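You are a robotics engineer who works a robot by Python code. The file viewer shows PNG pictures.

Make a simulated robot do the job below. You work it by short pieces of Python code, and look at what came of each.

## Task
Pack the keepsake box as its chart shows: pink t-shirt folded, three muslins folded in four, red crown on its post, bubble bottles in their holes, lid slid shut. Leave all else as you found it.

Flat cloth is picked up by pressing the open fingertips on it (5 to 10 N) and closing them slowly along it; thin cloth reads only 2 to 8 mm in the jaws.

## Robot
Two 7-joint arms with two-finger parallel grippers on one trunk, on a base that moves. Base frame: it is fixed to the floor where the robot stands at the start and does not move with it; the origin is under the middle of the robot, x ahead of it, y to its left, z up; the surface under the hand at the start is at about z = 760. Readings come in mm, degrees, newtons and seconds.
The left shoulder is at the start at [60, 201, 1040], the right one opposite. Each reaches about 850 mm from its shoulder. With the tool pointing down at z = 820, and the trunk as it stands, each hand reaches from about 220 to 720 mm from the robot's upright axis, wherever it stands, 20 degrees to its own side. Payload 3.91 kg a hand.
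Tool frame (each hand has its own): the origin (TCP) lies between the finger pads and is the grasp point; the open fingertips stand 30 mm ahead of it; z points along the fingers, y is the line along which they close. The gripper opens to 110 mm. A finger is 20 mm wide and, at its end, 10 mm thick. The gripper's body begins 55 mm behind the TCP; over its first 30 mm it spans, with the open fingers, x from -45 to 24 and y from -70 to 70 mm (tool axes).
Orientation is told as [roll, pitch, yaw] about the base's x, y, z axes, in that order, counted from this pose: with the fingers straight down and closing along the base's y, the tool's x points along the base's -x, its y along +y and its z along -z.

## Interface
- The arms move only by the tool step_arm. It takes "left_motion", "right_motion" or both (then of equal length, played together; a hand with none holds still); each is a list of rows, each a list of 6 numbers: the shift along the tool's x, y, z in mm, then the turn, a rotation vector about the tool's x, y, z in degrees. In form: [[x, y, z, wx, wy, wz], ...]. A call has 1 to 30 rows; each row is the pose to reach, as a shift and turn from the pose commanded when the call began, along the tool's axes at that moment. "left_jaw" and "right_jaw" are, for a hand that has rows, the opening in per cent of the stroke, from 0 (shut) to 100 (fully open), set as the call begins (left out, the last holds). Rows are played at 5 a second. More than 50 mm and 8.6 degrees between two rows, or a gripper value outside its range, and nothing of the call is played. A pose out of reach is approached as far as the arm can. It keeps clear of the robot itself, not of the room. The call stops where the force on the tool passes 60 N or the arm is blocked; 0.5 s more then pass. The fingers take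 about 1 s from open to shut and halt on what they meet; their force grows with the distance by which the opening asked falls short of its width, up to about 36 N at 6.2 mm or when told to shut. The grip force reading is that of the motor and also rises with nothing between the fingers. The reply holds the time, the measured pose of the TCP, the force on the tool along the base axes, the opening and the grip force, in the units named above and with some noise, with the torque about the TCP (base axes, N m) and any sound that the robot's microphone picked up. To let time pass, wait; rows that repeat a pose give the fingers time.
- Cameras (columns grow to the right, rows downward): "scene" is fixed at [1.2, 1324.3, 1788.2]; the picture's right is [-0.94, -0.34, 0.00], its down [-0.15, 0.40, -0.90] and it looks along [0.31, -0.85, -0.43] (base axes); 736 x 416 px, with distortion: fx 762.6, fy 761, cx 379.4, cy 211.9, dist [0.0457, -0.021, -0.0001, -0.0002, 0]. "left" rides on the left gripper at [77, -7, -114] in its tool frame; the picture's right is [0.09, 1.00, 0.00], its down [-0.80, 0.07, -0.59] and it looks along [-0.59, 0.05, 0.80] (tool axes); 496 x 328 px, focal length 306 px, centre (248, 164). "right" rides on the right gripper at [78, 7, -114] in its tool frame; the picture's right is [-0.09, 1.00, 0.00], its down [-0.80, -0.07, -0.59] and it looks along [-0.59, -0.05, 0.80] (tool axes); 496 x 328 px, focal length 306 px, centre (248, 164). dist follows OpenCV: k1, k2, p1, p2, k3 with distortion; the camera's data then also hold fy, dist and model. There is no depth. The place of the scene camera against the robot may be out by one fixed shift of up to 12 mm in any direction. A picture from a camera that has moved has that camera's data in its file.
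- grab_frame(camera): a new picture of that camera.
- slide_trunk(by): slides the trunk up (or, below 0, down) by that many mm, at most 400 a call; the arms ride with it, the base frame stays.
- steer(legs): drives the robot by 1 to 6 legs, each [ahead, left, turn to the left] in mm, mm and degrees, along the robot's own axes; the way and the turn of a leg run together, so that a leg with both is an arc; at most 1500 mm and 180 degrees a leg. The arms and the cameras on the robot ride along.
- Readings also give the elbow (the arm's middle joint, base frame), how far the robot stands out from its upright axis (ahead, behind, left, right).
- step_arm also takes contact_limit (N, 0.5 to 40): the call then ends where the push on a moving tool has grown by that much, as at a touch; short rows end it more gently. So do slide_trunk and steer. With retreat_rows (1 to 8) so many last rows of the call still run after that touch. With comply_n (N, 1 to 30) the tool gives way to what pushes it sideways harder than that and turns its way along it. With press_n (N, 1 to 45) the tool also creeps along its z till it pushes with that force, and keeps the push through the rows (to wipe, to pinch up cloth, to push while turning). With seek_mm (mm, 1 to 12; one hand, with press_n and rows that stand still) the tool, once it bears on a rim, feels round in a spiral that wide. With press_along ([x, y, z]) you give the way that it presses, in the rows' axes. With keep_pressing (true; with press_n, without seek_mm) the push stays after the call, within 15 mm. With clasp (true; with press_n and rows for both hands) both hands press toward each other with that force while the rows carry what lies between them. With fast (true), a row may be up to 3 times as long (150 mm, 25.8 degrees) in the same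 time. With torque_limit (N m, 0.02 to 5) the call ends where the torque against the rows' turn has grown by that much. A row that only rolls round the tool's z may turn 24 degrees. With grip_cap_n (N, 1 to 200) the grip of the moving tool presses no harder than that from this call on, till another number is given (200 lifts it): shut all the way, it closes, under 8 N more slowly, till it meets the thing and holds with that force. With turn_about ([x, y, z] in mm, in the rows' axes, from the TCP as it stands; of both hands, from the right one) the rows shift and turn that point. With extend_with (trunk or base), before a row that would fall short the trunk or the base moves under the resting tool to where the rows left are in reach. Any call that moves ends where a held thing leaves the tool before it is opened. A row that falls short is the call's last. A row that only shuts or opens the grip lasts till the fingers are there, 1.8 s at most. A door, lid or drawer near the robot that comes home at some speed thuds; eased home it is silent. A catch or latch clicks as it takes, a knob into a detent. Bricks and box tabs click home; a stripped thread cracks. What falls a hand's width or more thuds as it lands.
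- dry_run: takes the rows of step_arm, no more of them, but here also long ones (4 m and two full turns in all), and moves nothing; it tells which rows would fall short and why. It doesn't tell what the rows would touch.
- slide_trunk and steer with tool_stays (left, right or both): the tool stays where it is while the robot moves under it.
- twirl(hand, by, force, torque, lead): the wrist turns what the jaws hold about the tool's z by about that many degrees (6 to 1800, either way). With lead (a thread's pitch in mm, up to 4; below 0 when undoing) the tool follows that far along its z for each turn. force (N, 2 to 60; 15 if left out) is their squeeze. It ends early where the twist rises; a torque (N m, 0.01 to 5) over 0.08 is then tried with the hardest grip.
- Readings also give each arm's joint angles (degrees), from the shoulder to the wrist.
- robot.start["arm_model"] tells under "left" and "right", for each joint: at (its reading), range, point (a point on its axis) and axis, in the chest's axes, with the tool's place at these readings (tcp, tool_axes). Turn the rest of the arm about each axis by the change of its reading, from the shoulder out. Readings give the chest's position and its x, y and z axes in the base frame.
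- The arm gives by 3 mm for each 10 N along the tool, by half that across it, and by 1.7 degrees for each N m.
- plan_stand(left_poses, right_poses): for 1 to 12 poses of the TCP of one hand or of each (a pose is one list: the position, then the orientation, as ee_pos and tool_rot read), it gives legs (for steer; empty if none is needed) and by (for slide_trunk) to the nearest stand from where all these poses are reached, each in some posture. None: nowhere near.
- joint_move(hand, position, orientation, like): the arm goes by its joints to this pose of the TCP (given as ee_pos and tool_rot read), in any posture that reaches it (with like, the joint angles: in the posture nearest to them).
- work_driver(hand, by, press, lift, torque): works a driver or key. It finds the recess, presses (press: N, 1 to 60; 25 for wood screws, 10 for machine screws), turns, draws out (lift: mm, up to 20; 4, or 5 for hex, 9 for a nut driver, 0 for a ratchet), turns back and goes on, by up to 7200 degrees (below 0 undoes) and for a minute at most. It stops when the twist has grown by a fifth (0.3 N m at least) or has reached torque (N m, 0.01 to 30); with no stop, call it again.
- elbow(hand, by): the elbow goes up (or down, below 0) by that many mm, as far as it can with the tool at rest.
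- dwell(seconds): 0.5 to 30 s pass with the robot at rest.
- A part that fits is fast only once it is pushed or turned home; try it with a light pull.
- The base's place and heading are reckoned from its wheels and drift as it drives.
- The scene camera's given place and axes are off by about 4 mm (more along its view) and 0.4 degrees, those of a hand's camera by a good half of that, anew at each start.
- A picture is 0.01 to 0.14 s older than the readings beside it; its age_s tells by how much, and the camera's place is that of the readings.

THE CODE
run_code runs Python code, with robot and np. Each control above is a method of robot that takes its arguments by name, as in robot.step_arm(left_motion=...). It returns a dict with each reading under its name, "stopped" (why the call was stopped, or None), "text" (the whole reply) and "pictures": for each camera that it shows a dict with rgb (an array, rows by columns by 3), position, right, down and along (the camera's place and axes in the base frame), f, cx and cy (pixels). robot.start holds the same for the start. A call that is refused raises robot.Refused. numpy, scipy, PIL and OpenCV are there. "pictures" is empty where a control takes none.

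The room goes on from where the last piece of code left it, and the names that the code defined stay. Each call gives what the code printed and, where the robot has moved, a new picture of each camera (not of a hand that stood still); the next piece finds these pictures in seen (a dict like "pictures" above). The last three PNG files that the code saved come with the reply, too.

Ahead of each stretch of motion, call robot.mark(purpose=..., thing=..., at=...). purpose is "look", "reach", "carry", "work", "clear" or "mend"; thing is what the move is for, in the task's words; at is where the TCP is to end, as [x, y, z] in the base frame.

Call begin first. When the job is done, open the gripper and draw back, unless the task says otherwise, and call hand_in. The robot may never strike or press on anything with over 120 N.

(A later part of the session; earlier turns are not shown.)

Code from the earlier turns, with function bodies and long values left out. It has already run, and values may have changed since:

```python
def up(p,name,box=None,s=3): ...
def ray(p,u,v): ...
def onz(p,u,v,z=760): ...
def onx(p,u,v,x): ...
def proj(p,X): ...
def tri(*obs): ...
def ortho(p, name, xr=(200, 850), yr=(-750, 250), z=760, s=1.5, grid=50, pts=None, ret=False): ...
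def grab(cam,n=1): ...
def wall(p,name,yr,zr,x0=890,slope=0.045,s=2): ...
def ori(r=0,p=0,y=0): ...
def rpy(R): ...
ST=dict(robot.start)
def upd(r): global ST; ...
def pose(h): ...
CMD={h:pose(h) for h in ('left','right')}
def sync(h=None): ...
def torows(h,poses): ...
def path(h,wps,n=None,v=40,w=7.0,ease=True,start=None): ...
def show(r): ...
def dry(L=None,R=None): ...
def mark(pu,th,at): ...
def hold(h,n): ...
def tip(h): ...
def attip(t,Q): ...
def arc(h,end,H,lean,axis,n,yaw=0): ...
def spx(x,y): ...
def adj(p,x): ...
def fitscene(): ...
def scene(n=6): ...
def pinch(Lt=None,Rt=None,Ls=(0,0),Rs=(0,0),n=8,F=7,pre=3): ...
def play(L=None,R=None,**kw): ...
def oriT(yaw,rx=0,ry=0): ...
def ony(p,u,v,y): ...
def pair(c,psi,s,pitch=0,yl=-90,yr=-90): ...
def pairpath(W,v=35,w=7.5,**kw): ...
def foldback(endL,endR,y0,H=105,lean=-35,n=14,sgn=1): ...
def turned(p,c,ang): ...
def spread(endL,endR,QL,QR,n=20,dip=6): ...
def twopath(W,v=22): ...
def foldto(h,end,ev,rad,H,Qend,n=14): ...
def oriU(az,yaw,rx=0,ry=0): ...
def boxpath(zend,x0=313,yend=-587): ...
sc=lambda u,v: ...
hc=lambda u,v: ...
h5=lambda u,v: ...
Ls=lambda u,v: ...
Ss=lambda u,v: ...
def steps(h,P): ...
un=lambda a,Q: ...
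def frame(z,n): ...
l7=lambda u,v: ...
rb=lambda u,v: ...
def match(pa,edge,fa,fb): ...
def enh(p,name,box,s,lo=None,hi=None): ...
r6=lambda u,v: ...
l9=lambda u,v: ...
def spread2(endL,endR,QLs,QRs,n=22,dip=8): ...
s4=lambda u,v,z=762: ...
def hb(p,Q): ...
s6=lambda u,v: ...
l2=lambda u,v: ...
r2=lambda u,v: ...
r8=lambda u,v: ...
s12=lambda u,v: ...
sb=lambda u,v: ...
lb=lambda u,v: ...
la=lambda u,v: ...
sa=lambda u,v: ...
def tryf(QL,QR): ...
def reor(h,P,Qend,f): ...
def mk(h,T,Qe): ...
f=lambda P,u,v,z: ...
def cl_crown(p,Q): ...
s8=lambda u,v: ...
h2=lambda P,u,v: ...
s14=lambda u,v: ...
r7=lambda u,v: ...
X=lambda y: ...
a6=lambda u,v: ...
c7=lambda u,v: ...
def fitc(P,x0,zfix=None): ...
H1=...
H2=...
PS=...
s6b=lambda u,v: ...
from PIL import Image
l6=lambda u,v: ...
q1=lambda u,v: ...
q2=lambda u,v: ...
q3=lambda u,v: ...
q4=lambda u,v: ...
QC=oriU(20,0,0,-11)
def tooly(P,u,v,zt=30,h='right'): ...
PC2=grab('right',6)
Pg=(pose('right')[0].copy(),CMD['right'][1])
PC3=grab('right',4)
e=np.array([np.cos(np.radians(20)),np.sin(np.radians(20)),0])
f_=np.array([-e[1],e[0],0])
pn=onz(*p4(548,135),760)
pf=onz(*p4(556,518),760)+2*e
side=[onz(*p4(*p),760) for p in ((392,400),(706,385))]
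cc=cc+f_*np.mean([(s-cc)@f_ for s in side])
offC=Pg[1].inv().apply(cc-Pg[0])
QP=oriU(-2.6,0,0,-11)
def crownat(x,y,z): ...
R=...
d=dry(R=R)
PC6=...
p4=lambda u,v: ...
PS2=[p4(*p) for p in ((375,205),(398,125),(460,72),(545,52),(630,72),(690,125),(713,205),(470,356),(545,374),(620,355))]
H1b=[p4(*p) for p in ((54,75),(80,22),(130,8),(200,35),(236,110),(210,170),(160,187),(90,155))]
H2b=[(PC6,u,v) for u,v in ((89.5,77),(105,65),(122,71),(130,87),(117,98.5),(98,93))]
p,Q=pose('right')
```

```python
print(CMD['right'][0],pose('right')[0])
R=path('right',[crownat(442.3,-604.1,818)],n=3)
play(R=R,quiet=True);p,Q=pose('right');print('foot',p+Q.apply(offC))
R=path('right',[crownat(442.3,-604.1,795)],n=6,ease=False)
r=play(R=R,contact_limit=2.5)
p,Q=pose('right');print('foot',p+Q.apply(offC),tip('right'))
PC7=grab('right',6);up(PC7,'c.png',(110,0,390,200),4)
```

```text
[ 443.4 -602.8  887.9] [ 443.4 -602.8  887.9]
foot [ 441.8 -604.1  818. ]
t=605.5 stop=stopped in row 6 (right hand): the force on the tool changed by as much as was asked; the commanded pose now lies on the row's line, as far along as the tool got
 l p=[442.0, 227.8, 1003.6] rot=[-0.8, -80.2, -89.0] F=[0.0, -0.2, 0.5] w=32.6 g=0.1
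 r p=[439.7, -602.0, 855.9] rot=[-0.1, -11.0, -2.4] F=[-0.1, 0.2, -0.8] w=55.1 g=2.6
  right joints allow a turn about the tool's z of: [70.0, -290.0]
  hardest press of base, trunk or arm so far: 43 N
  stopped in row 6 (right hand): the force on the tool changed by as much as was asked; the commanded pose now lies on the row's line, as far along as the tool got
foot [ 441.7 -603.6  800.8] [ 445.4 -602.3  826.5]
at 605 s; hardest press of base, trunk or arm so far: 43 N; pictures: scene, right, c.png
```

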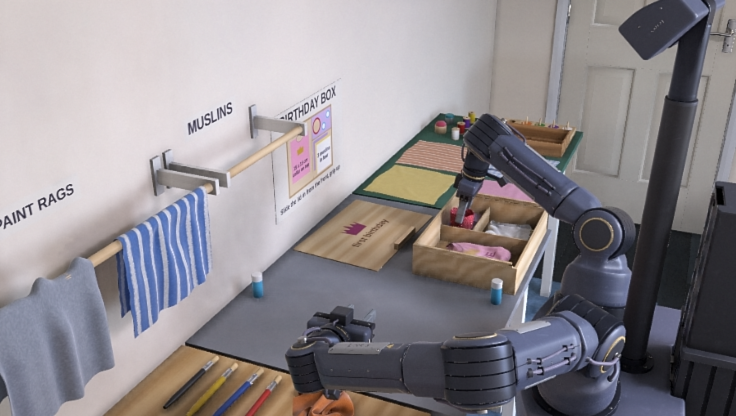

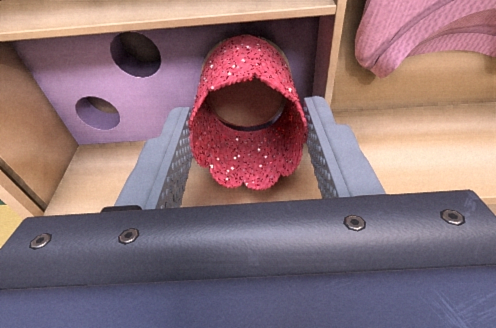

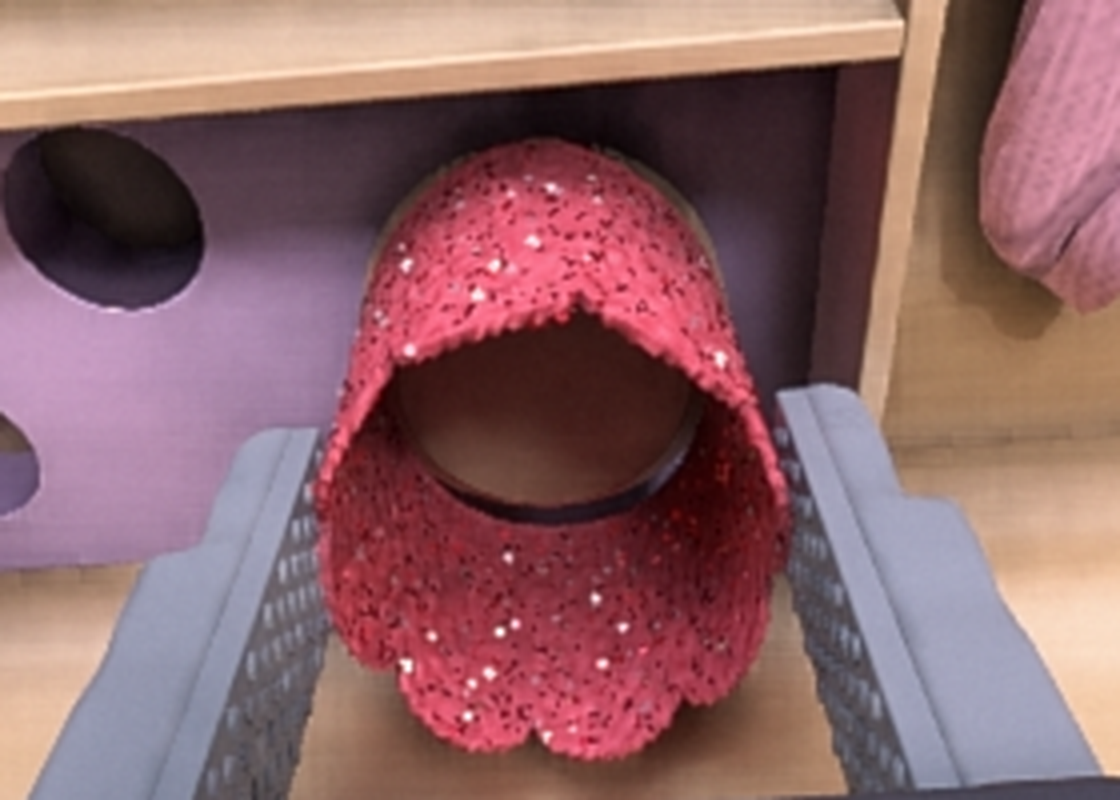

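```python
mark('clear','red crown',tuple((pose('right')[0]+[-3,0,20]).round()))
play(R=hold('right',1),rj=68,quiet=True)
play(R=path('right',[(CMD['right'][0]+[-4,0,24],None)],n=3))
PC8=grab('right',6);up(PC8,'c.png',(110,0,390,200),4);S=scene(8);up(S,'b.png',(430,180,510,250),10)
```

```text
t=607.1 stop=None
 l p=[441.9, 227.8, 1003.6] rot=[-0.8, -80.2, -89.0] F=[-0.1, 0.1, 0.7] w=32.6 g=0.1
 r p=[435.6, -602.2, 879.8] rot=[-0.1, -11.1, -2.4] F=[-0.2, 0.3, -0.7] w=75.1 g=0.2
  right joints allow a turn about the tool's z of: [70.0, -290.0]
  hardest press of base, trunk or arm so far: 43 N
at 607 s; hardest press of base, trunk or arm so far: 43 N; pictures: scene, right, c.png, b.png
```

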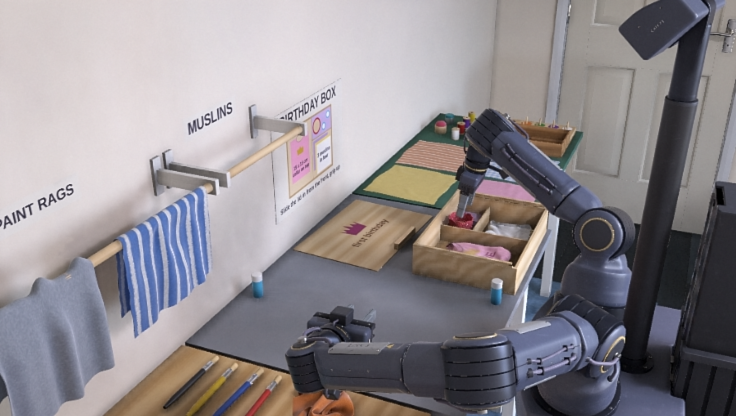

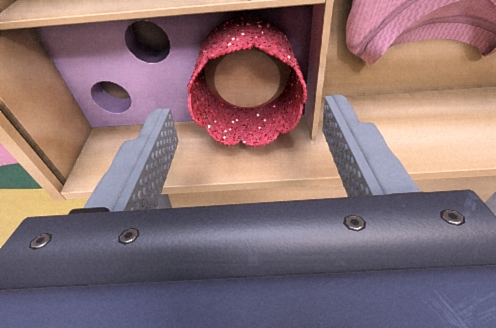

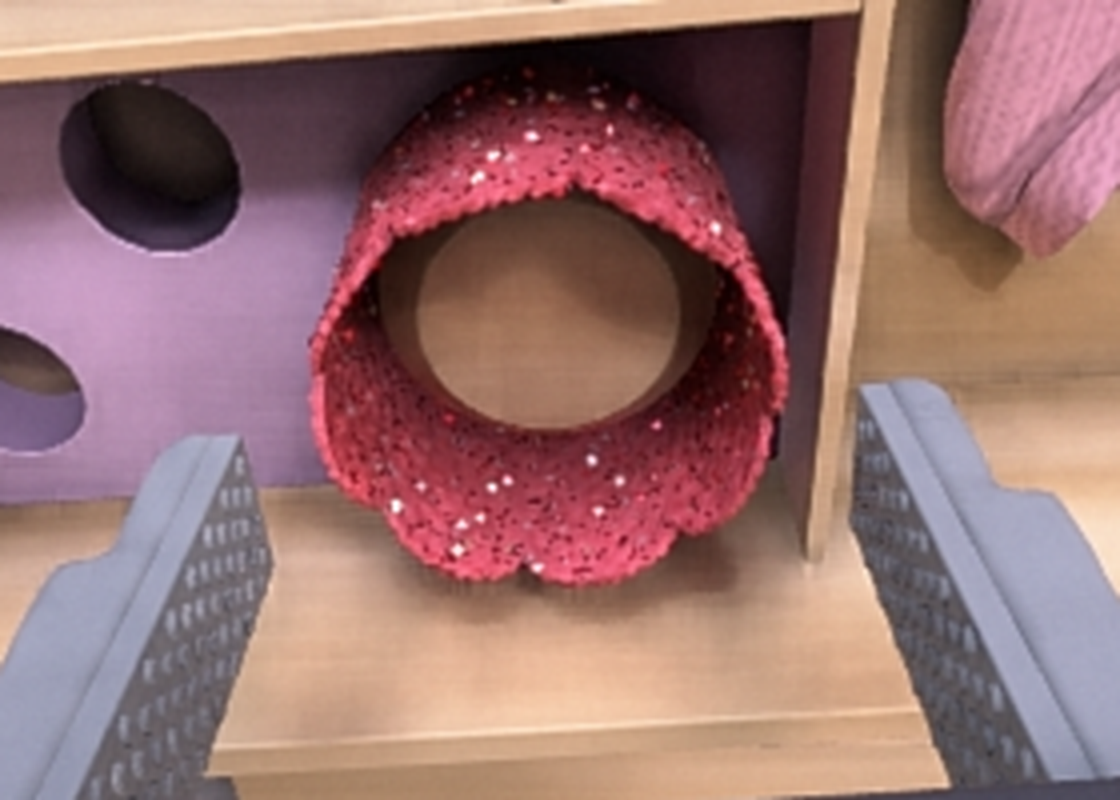

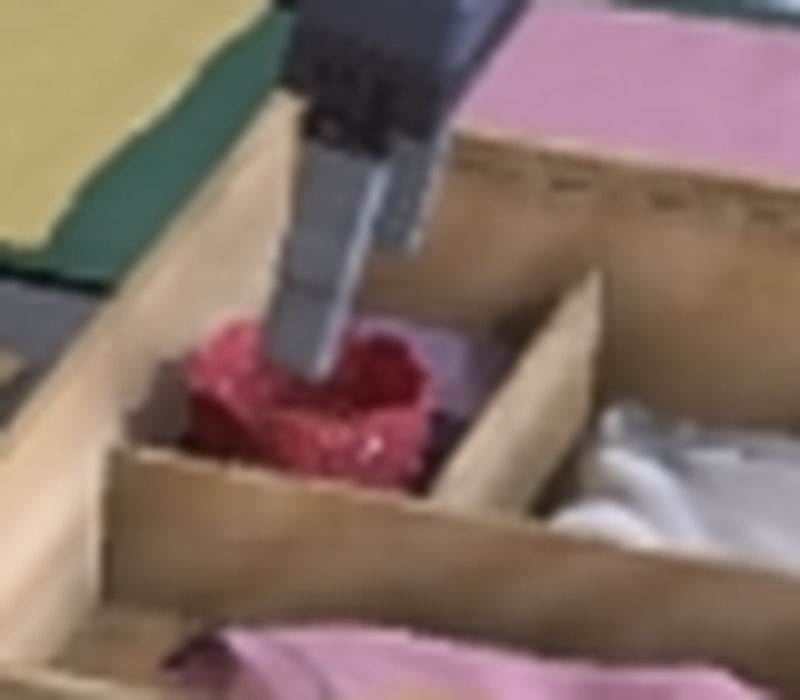

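```python
p4=lambda u,v:(PC8,110+u/4-.375,v/4-.375)
N=[p4(*p) for p in ((575,182),(388,238),(310,365),(380,507),(527,563),(683,535),(778,412),(745,250))]
for z in (826,829.5,833,838): print(z,*fitc(N,[442,-604,z,34],z))
S=scene(10)
im1=Image.fromarray(np.asarray(S['rgb']).astype('uint8'))
W=Image.new('RGB',(1280,800));W.paste(im1.crop((481,270,513,310)).resize((640,800),Image.BICUBIC),(0,0));W.paste(im1.crop((242,264,274,304)).resize((640,800),Image.BICUBIC),(640,0));W.save('a.png')
for az_ in (-47,-70,-90):
    QB=oriU(az_,0,0,-15)
    R=path('right',[attip((430,-580,895),oriU(-8,0,0,-12)),attip((300,-320,895),QB),attip((272,-290,860),QB),attip((272,-290,808),QB)],v=40)
    print(az_,len(R));d=dry(R=R)
```

```text
826 [ 444.4 -604.2  826.    34.3] 0.66
829.5 [ 441.9 -603.9  829.5   33.5] 0.64
833 [ 439.4 -603.7  833.    32.7] 0.63
838 [ 435.8 -603.3  838.    31.6] 0.61
-47 13
every row is in reach
-70 14
every row is in reach
-90 17
right hand would fall short: row 14, 15, 16, 17 (row 14: joint 2, 7 at its end (1 is at the shoulder); short by 16.0 mm and 4.0 degrees; another posture of the arm reaches the last pose; with extend_with the robot looks for a place from which the rows are in reach)
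at 607 s; hardest press of base, trunk or arm so far: 43 N; pictures: scene, a.png
```

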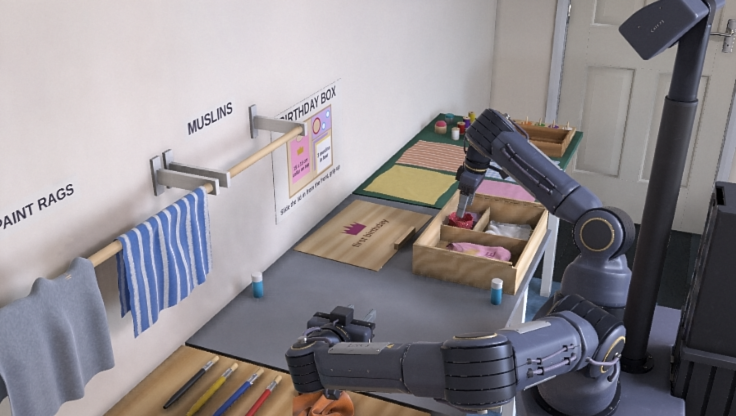

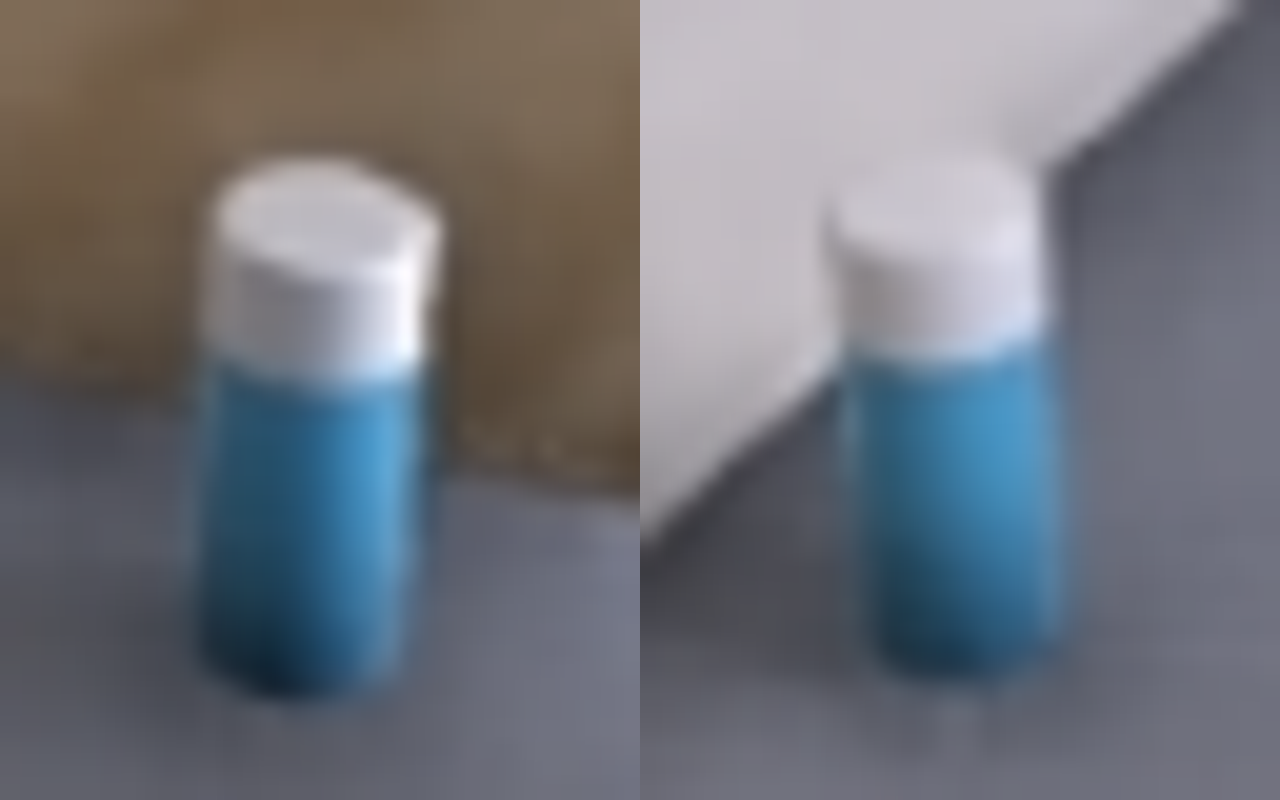

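```python
fn=onz(S,481+300/20-.475,270+640/20-.475,760);tn=ony(S,481+325/20-.475,270+215/20-.475,fn[1])
ff=onz(S,242+325/20-.475,264+632/20-.475,760);tf=ony(S,242+295/20-.475,264+205/20-.475,ff[1])
print(fn,tn,ff,tf)
QB=oriU(-52,0,0,-15)
R=path('right',[attip((432,-590,885),oriU(-6,0,0,-12)),attip((310,-350,890),oriU(-45,0,0,-15)),attip((fn[0]-6,fn[1]+7,858),QB)],v=38)
d=dry(R=R+path('right',[attip((fn[0],fn[1],808),QB)],n=3,start=R[-1]))
if 'every row' in d['text']:
    mark('reach','near bubble bottle',tuple(attip((fn[0],fn[1],808),QB)[0].round()))
    play(R=R,rj=42)
    PB1=grab('right',6);up(PB1,'c.png',s=2);up(PB1,'a.png',(190,0,320,140),7)
```

```text
[ 274.2 -293.4  760. ] [ 275.1 -293.4  821.4] [ 847.6 -120.5  760. ] [ 847.  -120.5  822.6]
every row is in reach
t=609.9 stop=None
 l p=[441.2, 228.6, 1003.5] rot=[-0.8, -80.2, -89.0] F=[0.0, 0.1, 0.5] w=32.6 g=0.1
 r p=[263.6, -280.2, 887.9] rot=[0.1, -14.9, -52.2] F=[-0.2, 0.2, -0.5] w=47.3 g=0.1
  right joints allow a turn about the tool's z of: [30.0, -360.0]
  hardest press of base, trunk or arm so far: 43 N
at 610 s; hardest press of base, trunk or arm so far: 43 N; pictures: scene, right, c.png, a.png
```

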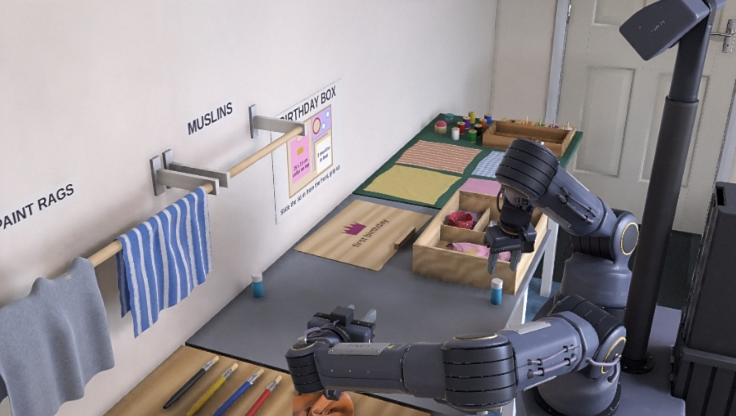

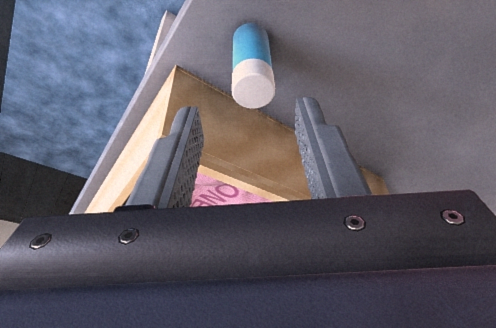

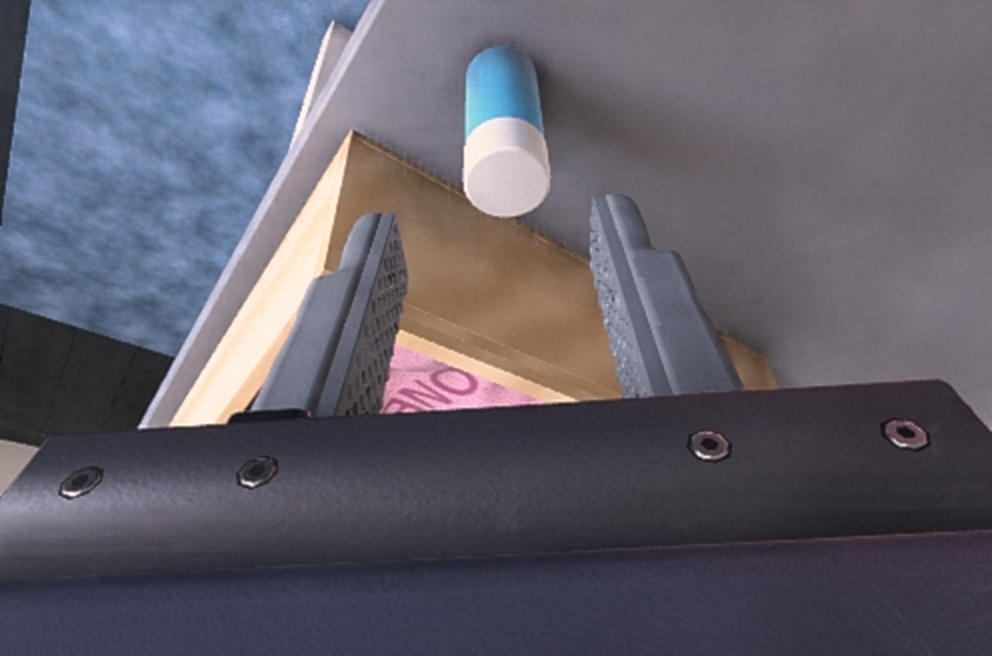

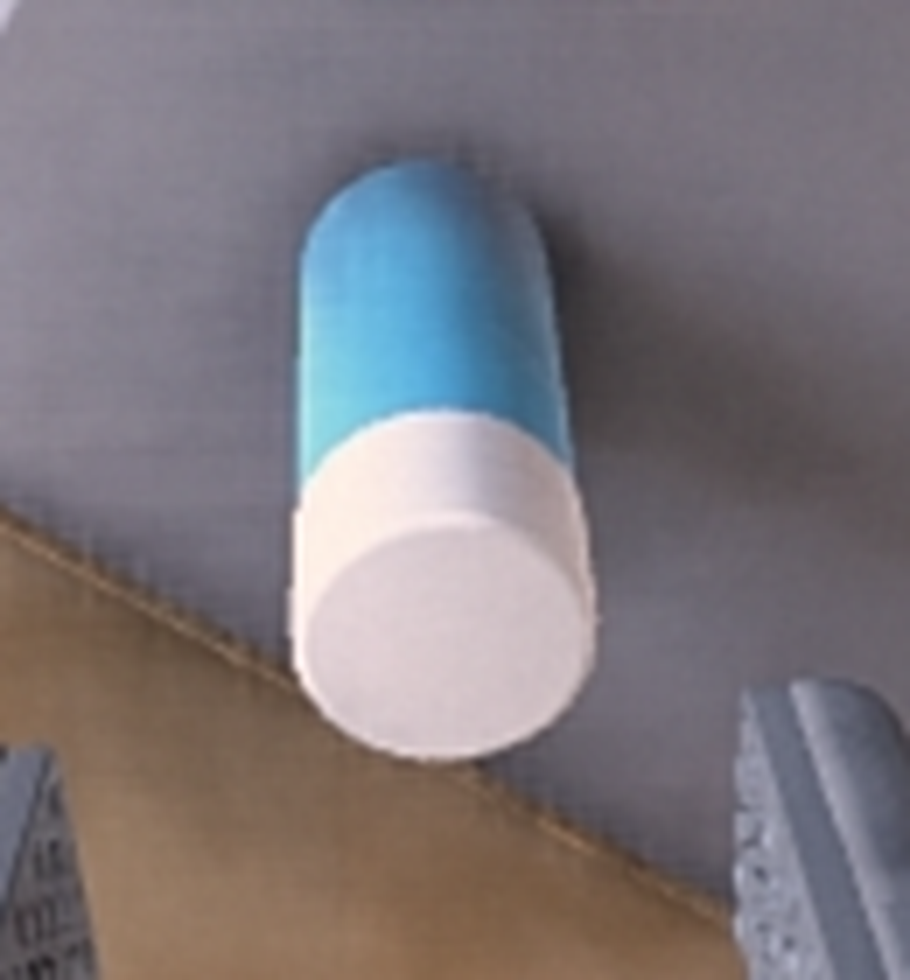

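```python
p7=lambda u,v:(PB1,190+u/7-3/7,v/7-3/7)
print('foot',*fitc([p7(*p) for p in ((302,255),(330,200),(375,168),(420,159),(470,170),(520,205),(548,250))],[274,-293,761,12],761))
TOP=[p7(*p) for p in ((294,650),(325,722),(385,756),(445,762),(520,745),(580,685),(595,625),(450,512),(370,535),(530,530))]
for z in (818,821,824): print('top',*fitc(TOP,[274,-293,z,12],z))
for z in (803,806): print('cap low',*fitc([p7(*p) for p in ((300,495),(345,440),(435,406),(510,420),(575,480))],[274,-293,z,12],z))
print('box corner',onz(*h2(PB1,352,130),760),onz(*h2(PB1,590,258),760),onz(*h2(PB1,765,352),760))
```

```text
foot [ 275.9 -293.3  761.    13.5] 0.17
top [ 278.1 -296.1  818.    14.1] 0.22
top [ 276.7 -294.2  821.    13.8] 0.21
top [ 275.4 -292.3  824.    13.6] 0.21
cap low [ 277.7 -295.2  803.    14.1] 0.07
cap low [ 276.4 -293.5  806.    13.9] 0.06
box corner [ 237.  -343.2  760. ] [ 365.9 -348.7  760. ] [ 508.9 -354.8  760. ]
at 610 s; hardest press of base, trunk or arm so far: 43 N; pictures: none, as the robot has not moved
```

```python
def toolx(P,u,v,xt=10,h='right'):
    p,Q=pose(h);o=Q.inv().apply(np.array(P['position'])-p)
    d=onz(P,u,v,0)-np.array(P['position']);d=Q.inv().apply(d);t=(xt-o[0])/d[0];return (o+t*d).round(1)
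for u,v in ((593,198),(615,194),(637,205),(654,250),(680,252),(700,310),(742,388),(652,392),(395,213),(362,218),(340,272),(316,278),(255,408),(335,410)):
    print((u,v),toolx(*h2(PB1,u,v),11.8))
```

```text
(593, 198) [11.8 23.5 26. ]
(615, 194) [11.8 29.  27.2]
(637, 205) [11.8 33.1 20.2]
(654, 250) [11.8 32.7 -1.5]
(680, 252) [11.8 37.6 -3.1]
(700, 310) [ 11.8  36.2 -23.9]
(742, 388) [ 11.8  37.  -44.8]
(652, 392) [ 11.8  23.6 -44.4]
(395, 213) [ 11.8 -25.9  26.7]
(362, 218) [ 11.8 -34.   25.4]
(340, 272) [ 11.8 -34.2  -0.6]
(316, 278) [ 11.8 -39.   -2.3]
(255, 408) [ 11.8 -39.4 -42.1]
(335, 410) [ 11.8 -25.9 -43.8]
at 610 s; hardest press of base, trunk or arm so far: 43 N; pictures: none, as the robot has not moved
```

```python
tb=np.array([278.8,-295.6,805.5])
R=path('right',[attip(tb+[-3,3,25],QB),attip(tb,QB)],n=5)
d=dry(R=R)
if 'every row' in d['text']:
    play(R=R,rj=35,quiet=True)
    play(R=hold('right',1),rj=0,grip_cap_n=12)
    PB2=grab('right',6);up(PB2,'a.png',(190,0,320,160),6);Pg=pose('right')
```

```text
every row is in reach
t=614.1 stop=None
 l p=[441.3, 228.7, 1003.5] rot=[-0.8, -80.3, -89.0] F=[-0.1, -0.1, 0.3] w=32.6 g=0.1
 r p=[274.1, -289.4, 835.2] rot=[-0.4, -15.1, -52.0] F=[-0.1, 0.2, -0.7] w=0.0 g=3.6
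  left_mean force: [0.0, 0.02, 0.35]
  right_mean force: [-0.15, 0.24, -0.8]
  right joints allow a turn about the tool's z of: [210.0, -310.0]
  hardest press of base, trunk or arm so far: 43 N
at 614 s; hardest press of base, trunk or arm so far: 43 N; pictures: scene, right, a.png
```

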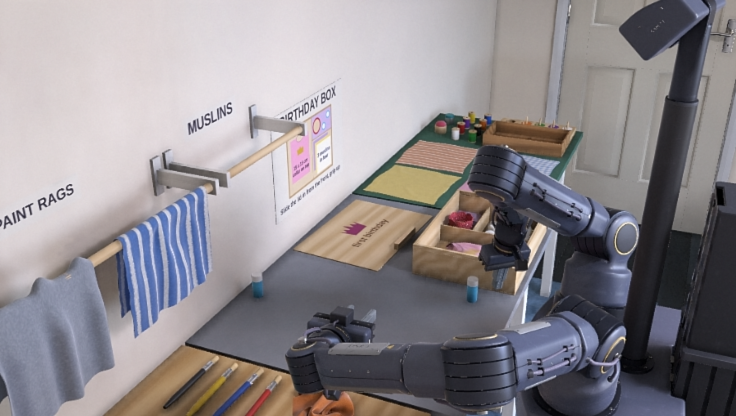

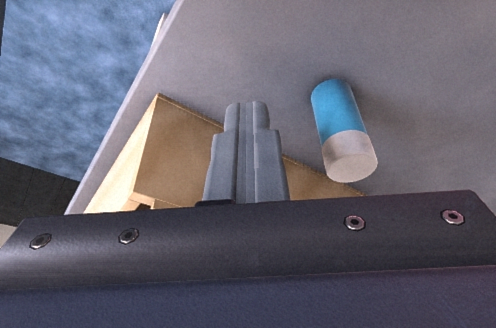

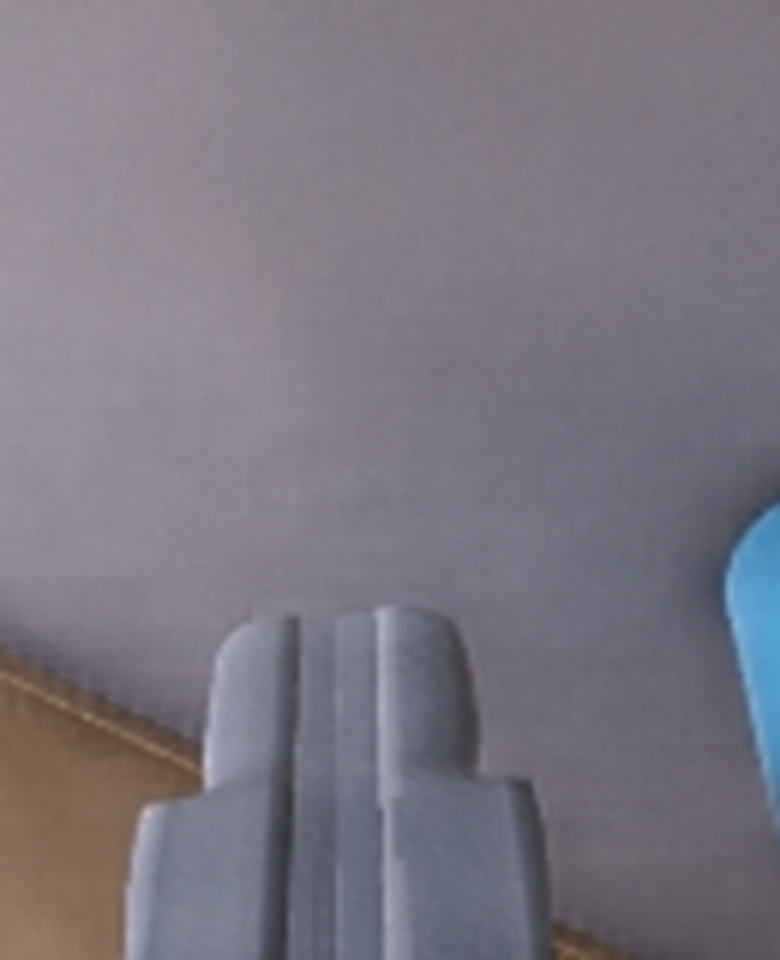

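```python
print(ST['right_joint angles'],ST['right_elbow'],ST['text'])
up(PB2,'a.png',(290,65,400,195),7);S=scene(8);up(S,'b.png',(400,140,640,320),5)
print('box corner',onz(PB2,158,94,760))
```

```text
[-50.2, 72.1, -82.4, 143.8, -80.9, -40.0, 130.8] [266.0, -5.0, 1223.0] clock: 614.1
left_ee_pos: [441.3, 228.7, 1003.5]
left_tool_rot: [-0.8, -80.3, -89.0]
left_contact_force: [-0.1, -0.1, 0.3]
left_mean force: [0.0, 0.02, 0.35]
left_torque: [0.02, -0.01, 0.01]
left_grip_width: 32.6
left_grasp_force: 0.1
left_joint angles: [64.4, 52.8, 57.4, 90.7, -163.9, -73.4, 70.3]
left_elbow: [176.0, 499.0, 1149.0]
right_ee_pos: [274.1, -289.4, 835.2]
right_tool_rot: [-0.4, -15.1, -52.0]
right_contact_force: [-0.1, 0.2, -0.7]
right_mean force: [-0.15, 0.24, -0.8]
right_torque: [-0.06, -0.05, 0.0]
right_grip_width: 0.0
right_grasp_force: 3.6
right_joint angles: [-50.2, 72.1, -82.4, 143.8, -80.9, -40.0, 130.8]
right_elbow: [266.0, -5.0, 1223.0]
right joints allow a turn about the tool's z of: [210.0, -310.0]
trunk travel left (down, up): [-484.0, 106.0]
robot x, y, heading: [0.0, 1.4, -0.1]
stands out: [500.0, 290.0, 570.0, 330.0]
chest position: [-15.5, 1.2, 1042.2]
chest axes: [[0.9999, 0.0, 0.0149], [0.0, 1.0, -0.0012], [-0.0149, 0.0012, 0.9999]]
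hardest press of base, trunk or arm so far: 43 N
box corner [ 237.9 -344.8  760. ]
at 614 s; hardest press of base, trunk or arm so far: 43 N; pictures: a.png, b.png
```

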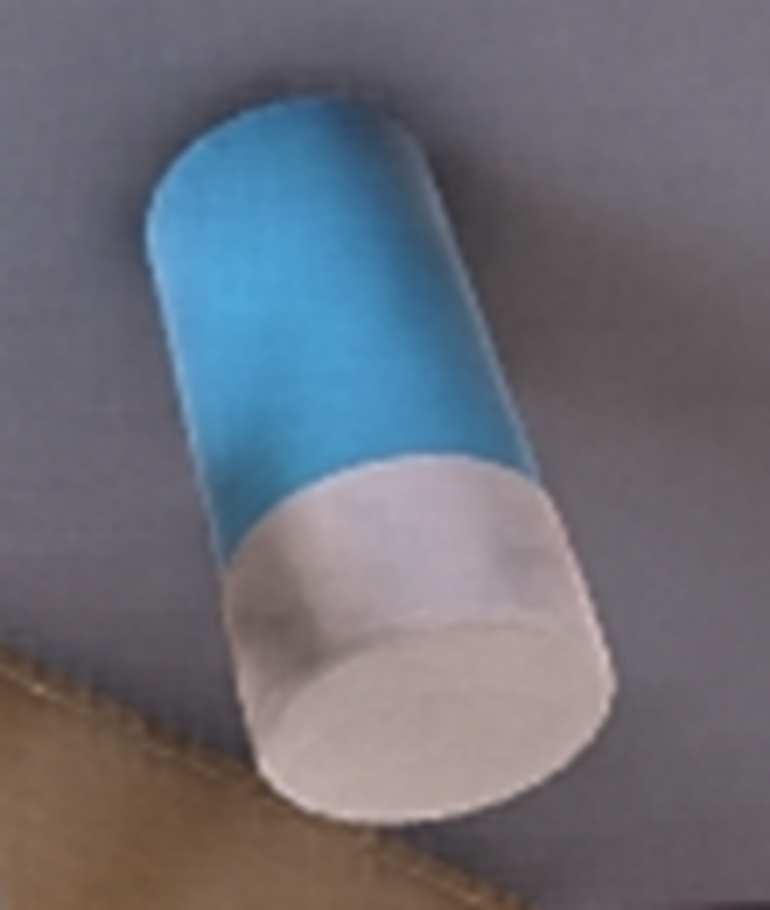

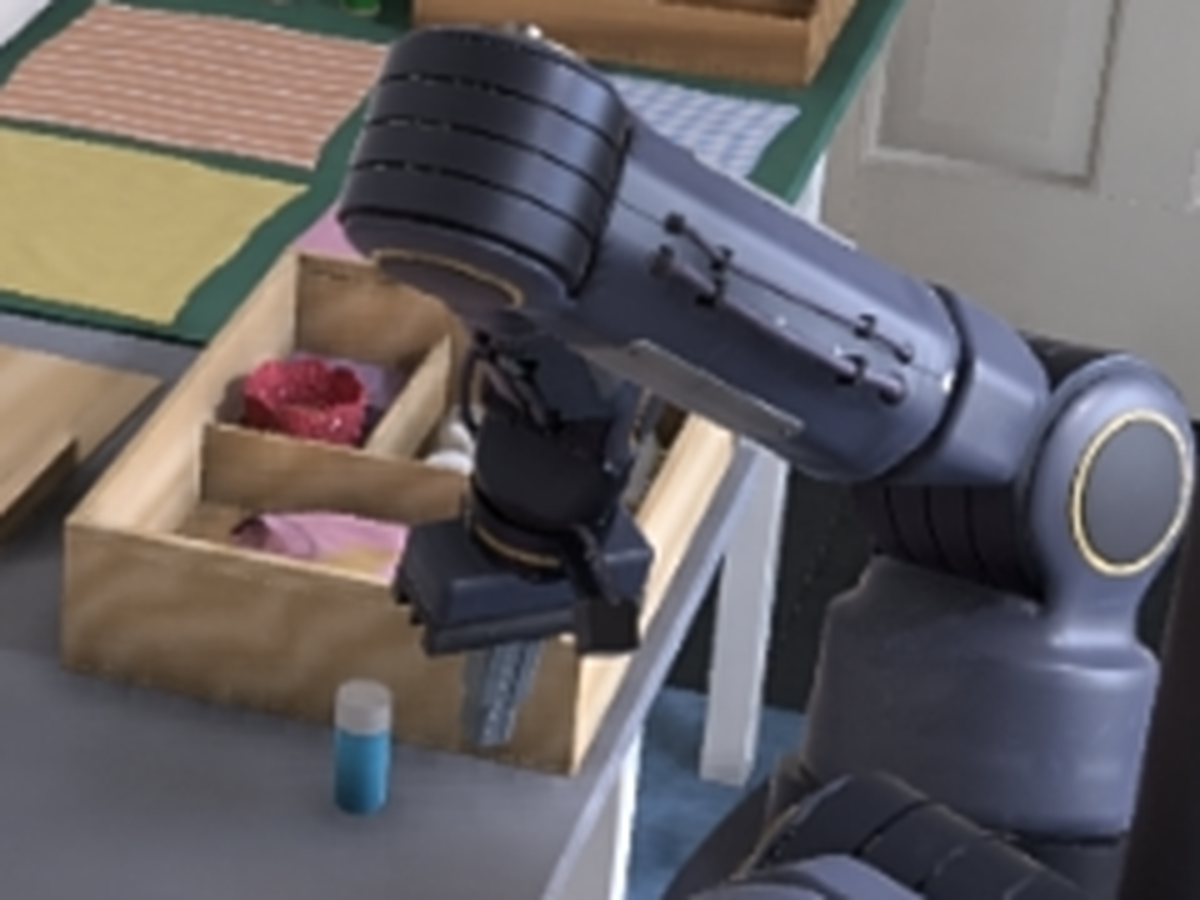

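```python
p7=lambda u,v:(PB2,290+u/7-3/7,65+v/7-3/7)
fb,_=fitc([p7(*p) for p in ((146,230),(165,170),(230,120),(320,96),(385,110),(420,150))],[330,-290,761,13],761);print('foot',fb)
print('top',*fitc([p7(*p) for p in ((258,765),(300,810),(380,823),(480,802),(570,755),(615,690),(560,625),(440,625),(320,675))],[330,-290,822.5,13],822.5))
QB=oriU(-48,0,0,-15)
e=np.array([np.cos(np.radians(-48)),np.sin(np.radians(-48)),0]);f_=np.array([-e[1],e[0],0])
tb=np.array([fb[0],fb[1],805.5])+4*e+1*f_
R=path('right',[attip((285,-293,838),oriU(-51,0,0,-15)),attip(tb+[0,0,34]-5*e,QB)],v=14)
d=dry(R=R+path('right',[attip(tb,QB)],n=4,start=R[-1]));print(tb,len(R))
if 'every row' in d['text']:
    mark('mend','near bubble bottle',tuple(attip(tb,QB)[0].round()))
    play(R=R,rj=42);print(ST['right_joint angles'],ST['right_elbow'])
    PB1=grab('right',6);up(PB1,'a.png',(190,0,320,140),7)
```

```text
foot [ 335.8 -283.2  761.    13.4]
top [ 337.  -284.   822.5   13.2] 0.55
every row is in reach
[ 339.2 -285.5  805.5] 8
t=616.1 stop=None
 l p=[441.3, 228.7, 1003.5] rot=[-0.9, -80.2, -89.0] F=[-0.1, 0.1, 0.4] w=32.6 g=0.0
 r p=[331.8, -275.8, 869.0] rot=[-0.2, -14.9, -48.3] F=[-0.2, 0.2, -0.8] w=46.6 g=0.0
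  right joints allow a turn about the tool's z of: [20.0, -360.0]
  hardest press of base, trunk or arm so far: 43 N
[-56.1, 71.2, -87.7, 133.8, -100.5, -43.1, 150.0] [238.0, 11.0, 1234.0]
at 616 s; hardest press of base, trunk or arm so far: 43 N; pictures: scene, right, a.png
```

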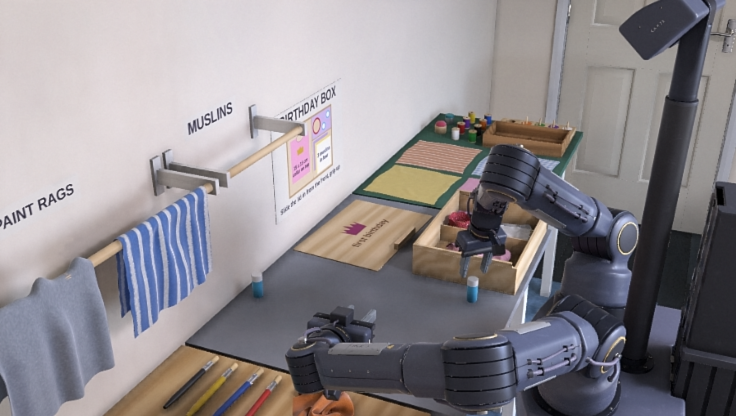

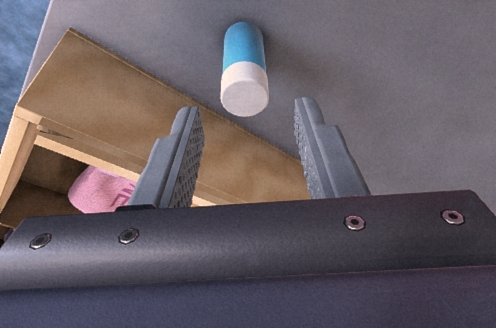

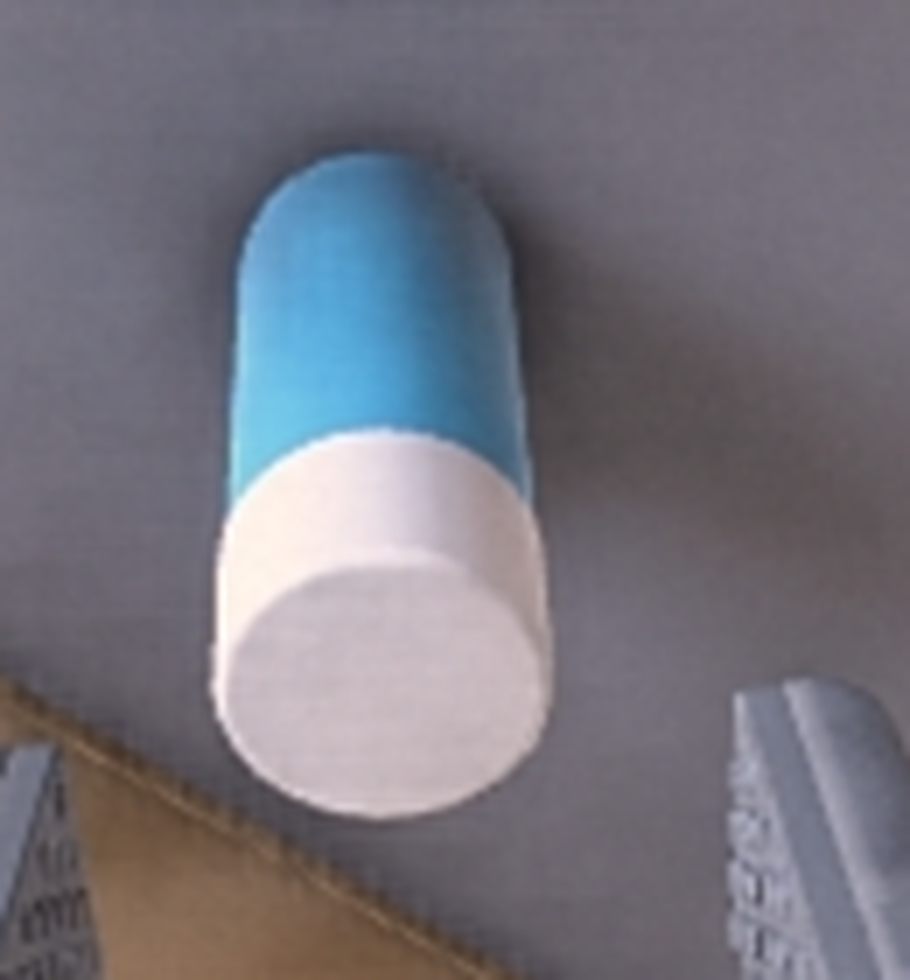

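```python
p7=lambda u,v:(PB1,190+u/7-3/7,v/7-3/7)
fb,_=fitc([p7(*p) for p in ((240,265),(268,205),(315,165),(372,151),(435,163),(485,205),(512,260))],[336,-283,761,13],761);print('foot',fb)
tp,_=fitc([p7(*p) for p in ((213,695),(250,772),(315,810),(385,820),(470,798),(535,738),(553,675),(385,548),(295,575),(480,572))],[336,-283,822.5,13],822.5);print('top',tp)
tb=np.array([*(fb[:2]+tp[:2])/2,805.5])+4*e+1*f_;print(tb)
R=path('right',[attip(tb+[0,0,20]-2*e,QB),attip(tb,QB)],n=7,ease=False)
d=dry(R=R)
if 'every row' in d['text']:
    r=play(R=R,contact_limit=2.5);print(ST['right_joint angles'],ST['right_elbow'],tip('right'))
    PB2=grab('right',6);up(PB2,'a.png',(170,0,340,170),5)
```

```text
foot [ 334.  -283.1  761.    13.4]
top [ 334.1 -283.4  822.5   13.6]
[ 337.5 -285.6  805.5]
every row is in reach
t=618.0 stop=None
 l p=[441.3, 228.7, 1003.5] rot=[-0.8, -80.2, -89.0] F=[-0.3, 0.0, 0.3] w=32.6 g=0.0
 r p=[332.3, -280.4, 834.7] rot=[-0.2, -15.0, -48.3] F=[0.0, 0.3, -0.9] w=46.6 g=0.1
  right joints allow a turn about the tool's z of: [30.0, -310.0]
  hardest press of base, trunk or arm so far: 43 N
[-50.4, 72.7, -80.2, 133.8, -89.8, -39.1, 141.9] [266.0, -2.0, 1220.0] [ 337.5 -285.6  805.5]
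at 618 s; hardest press of base, trunk or arm so far: 43 N; pictures: scene, right, a.png
```

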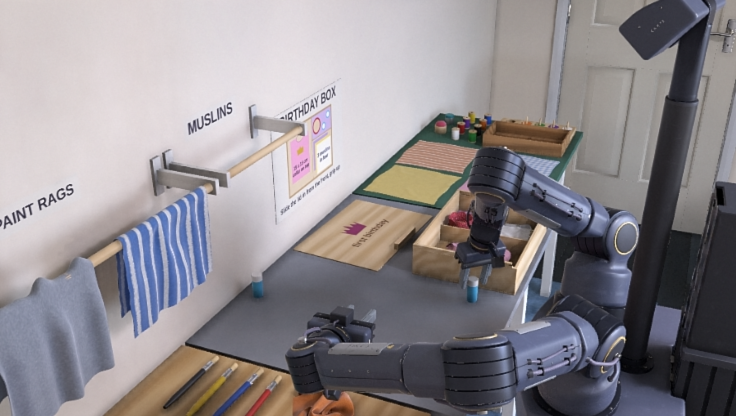

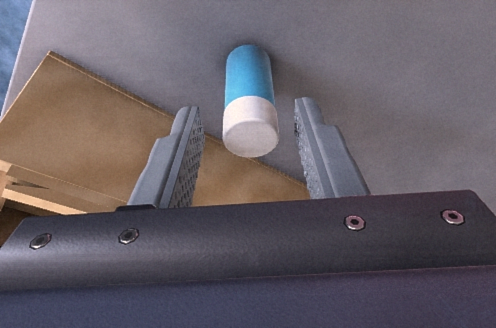

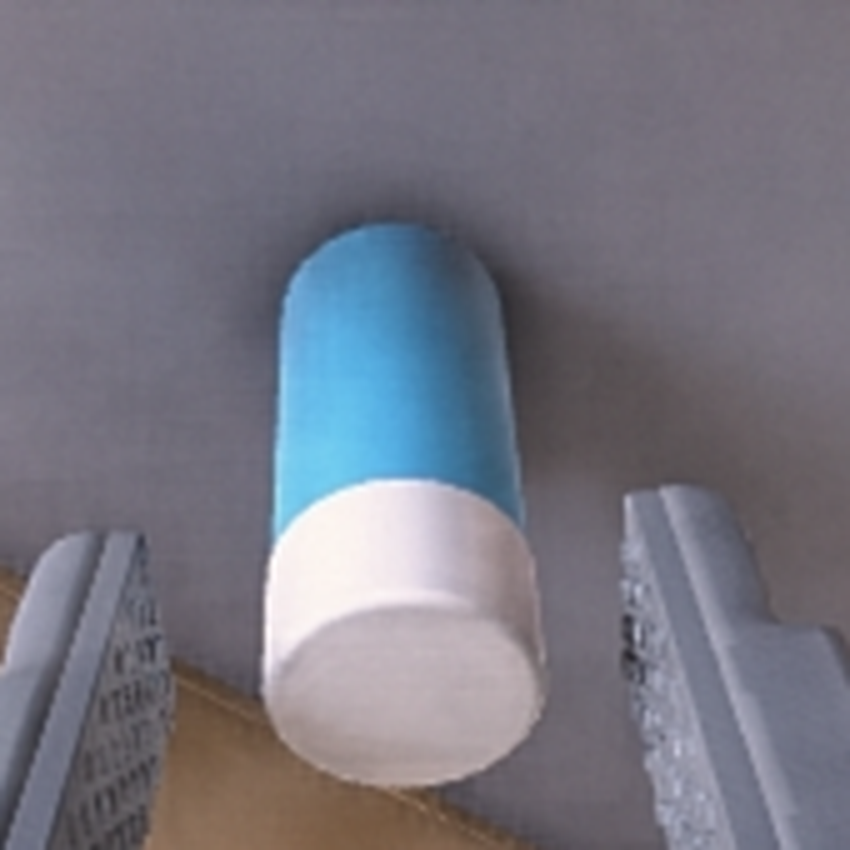

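```python
play(R=hold('right',1),rj=0,grip_cap_n=12)
PB2=grab('right',6);up(PB2,'a.png',(200,20,300,170),7);Pg=pose('right')
```

```text
t=620.1 stop=None
 l p=[441.3, 228.7, 1003.5] rot=[-0.8, -80.2, -89.0] F=[-0.1, 0.2, 0.3] w=32.6 g=0.0
 r p=[332.5, -280.1, 834.6] rot=[-0.2, -15.0, -47.9] F=[-0.4, 0.2, -0.9] w=25.8 g=9.8
  left_mean force: [-0.02, 0.07, 0.22]
  right_mean force: [-0.14, 0.24, -0.78]
  right joints allow a turn about the tool's z of: [30.0, -310.0]
  hardest press of base, trunk or arm so far: 43 N
at 620 s; hardest press of base, trunk or arm so far: 43 N; pictures: scene, right, a.png
```

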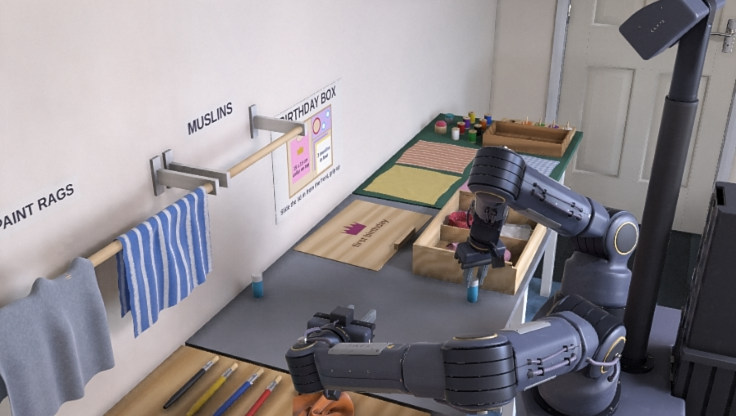

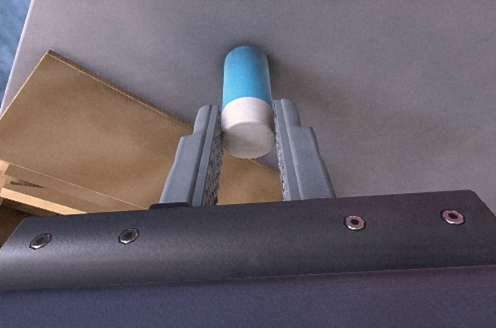

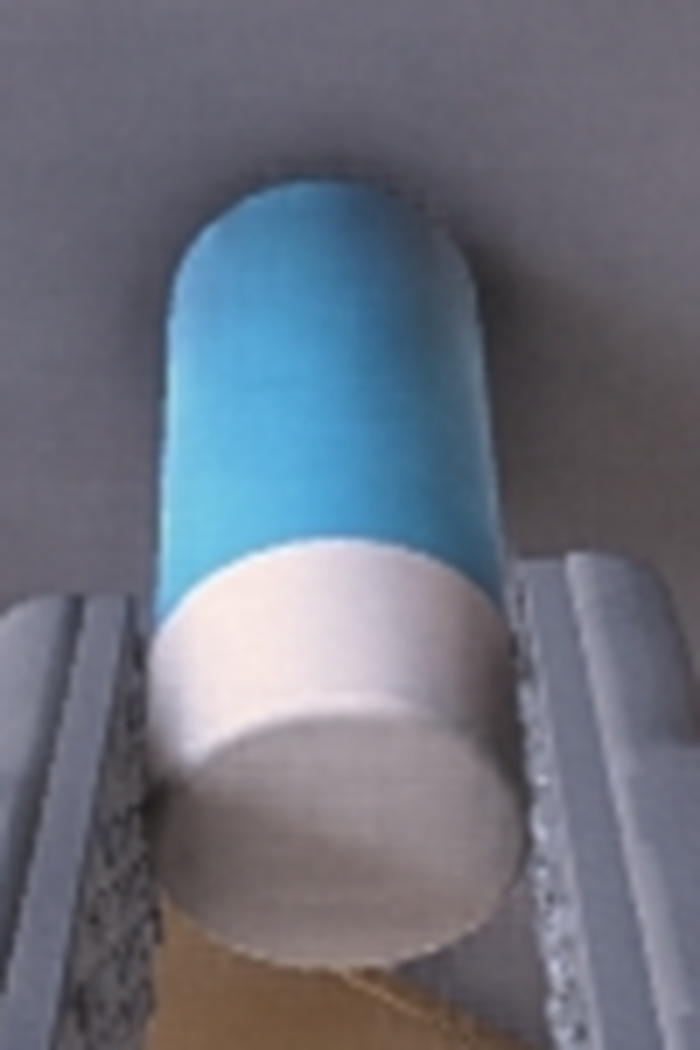

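```python
p7=lambda u,v:(PB2,200+u/7-3/7,20+v/7-3/7)
fb,_=fitc([p7(*p) for p in ((170,300),(200,235),(255,194),(320,180),(390,192),(445,232),(478,290))],[336,-283,761,13],761);print('foot',fb)
tp,_=fitc([p7(*p) for p in ((150,850),(190,922),(265,962),(340,970),(430,948),(500,890),(528,820),(345,700),(240,728),(450,725))],[336,-283,822.5,13],822.5);print('top',tp)
offB=Pg[1].inv().apply(np.array([fb[0],fb[1],760])-Pg[0]);print(offB)
QB=oriU(-47.6,0,0,-15)
def botat(x,y,z,Q=None):
    Q=QB if Q is None else Q
    return (np.array([x,y,z])-Q.apply(offB),Q)
R=path('right',[botat(340,-281,800,oriU(-45,0,0,-15)),botat(362,-300,868,oriU(-38,0,0,-15)),botat(385,-400,880,oriU(-38,0,0,-15)),botat(440,-670,868),botat(452,-702,838),botat(455.5,-705.6,806)],v=36)
d=dry(R=R);print(len(R),[(p+Q.apply(offB)).round().tolist() for p,Q in R])
if 'every row' in d['text']:
    mark('carry','near bubble bottle',tuple(botat(455.5,-705.6,769)[0].round()))
    play(R=R[:-2],quiet=True);print(ST['right_joint angles'],ST['right_elbow'])
    PB3=grab('right',6);up(PB3,'a.png',(150,0,350,170),5);p,Q=pose('right');print(p+Q.apply(offB))
```

```text
foot [ 334.  -284.5  761.    13.6]
top [ 334.3 -285.   822.5   13.3]
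[15.2 -1.6 73.2]
every row is in reach
17 [[337.0, -283.0, 777.0], [344.0, -284.0, 812.0], [354.0, -294.0, 845.0], [364.0, -310.0, 869.0], [372.0, -345.0, 873.0], [380.0, -379.0, 878.0], [388.0, -414.0, 879.0], [395.0, -449.0, 878.0], [402.0, -484.0, 876.0], [409.0, -519.0, 875.0], [416.0, -554.0, 873.0], [423.0, -589.0, 872.0], [431.0, -624.0, 870.0], [438.0, -659.0, 868.0], [446.0, -687.0, 852.0], [454.0, -704.0, 824.0], [456.0, -706.0, 806.0]]
[18.8, 61.4, -83.1, 54.3, -116.3, -69.0, 151.6] [341.0, -347.0, 1159.0]
[ 446.8 -686.7  851.1]
at 623 s; hardest press of base, trunk or arm so far: 43 N; pictures: scene, right, a.png
```

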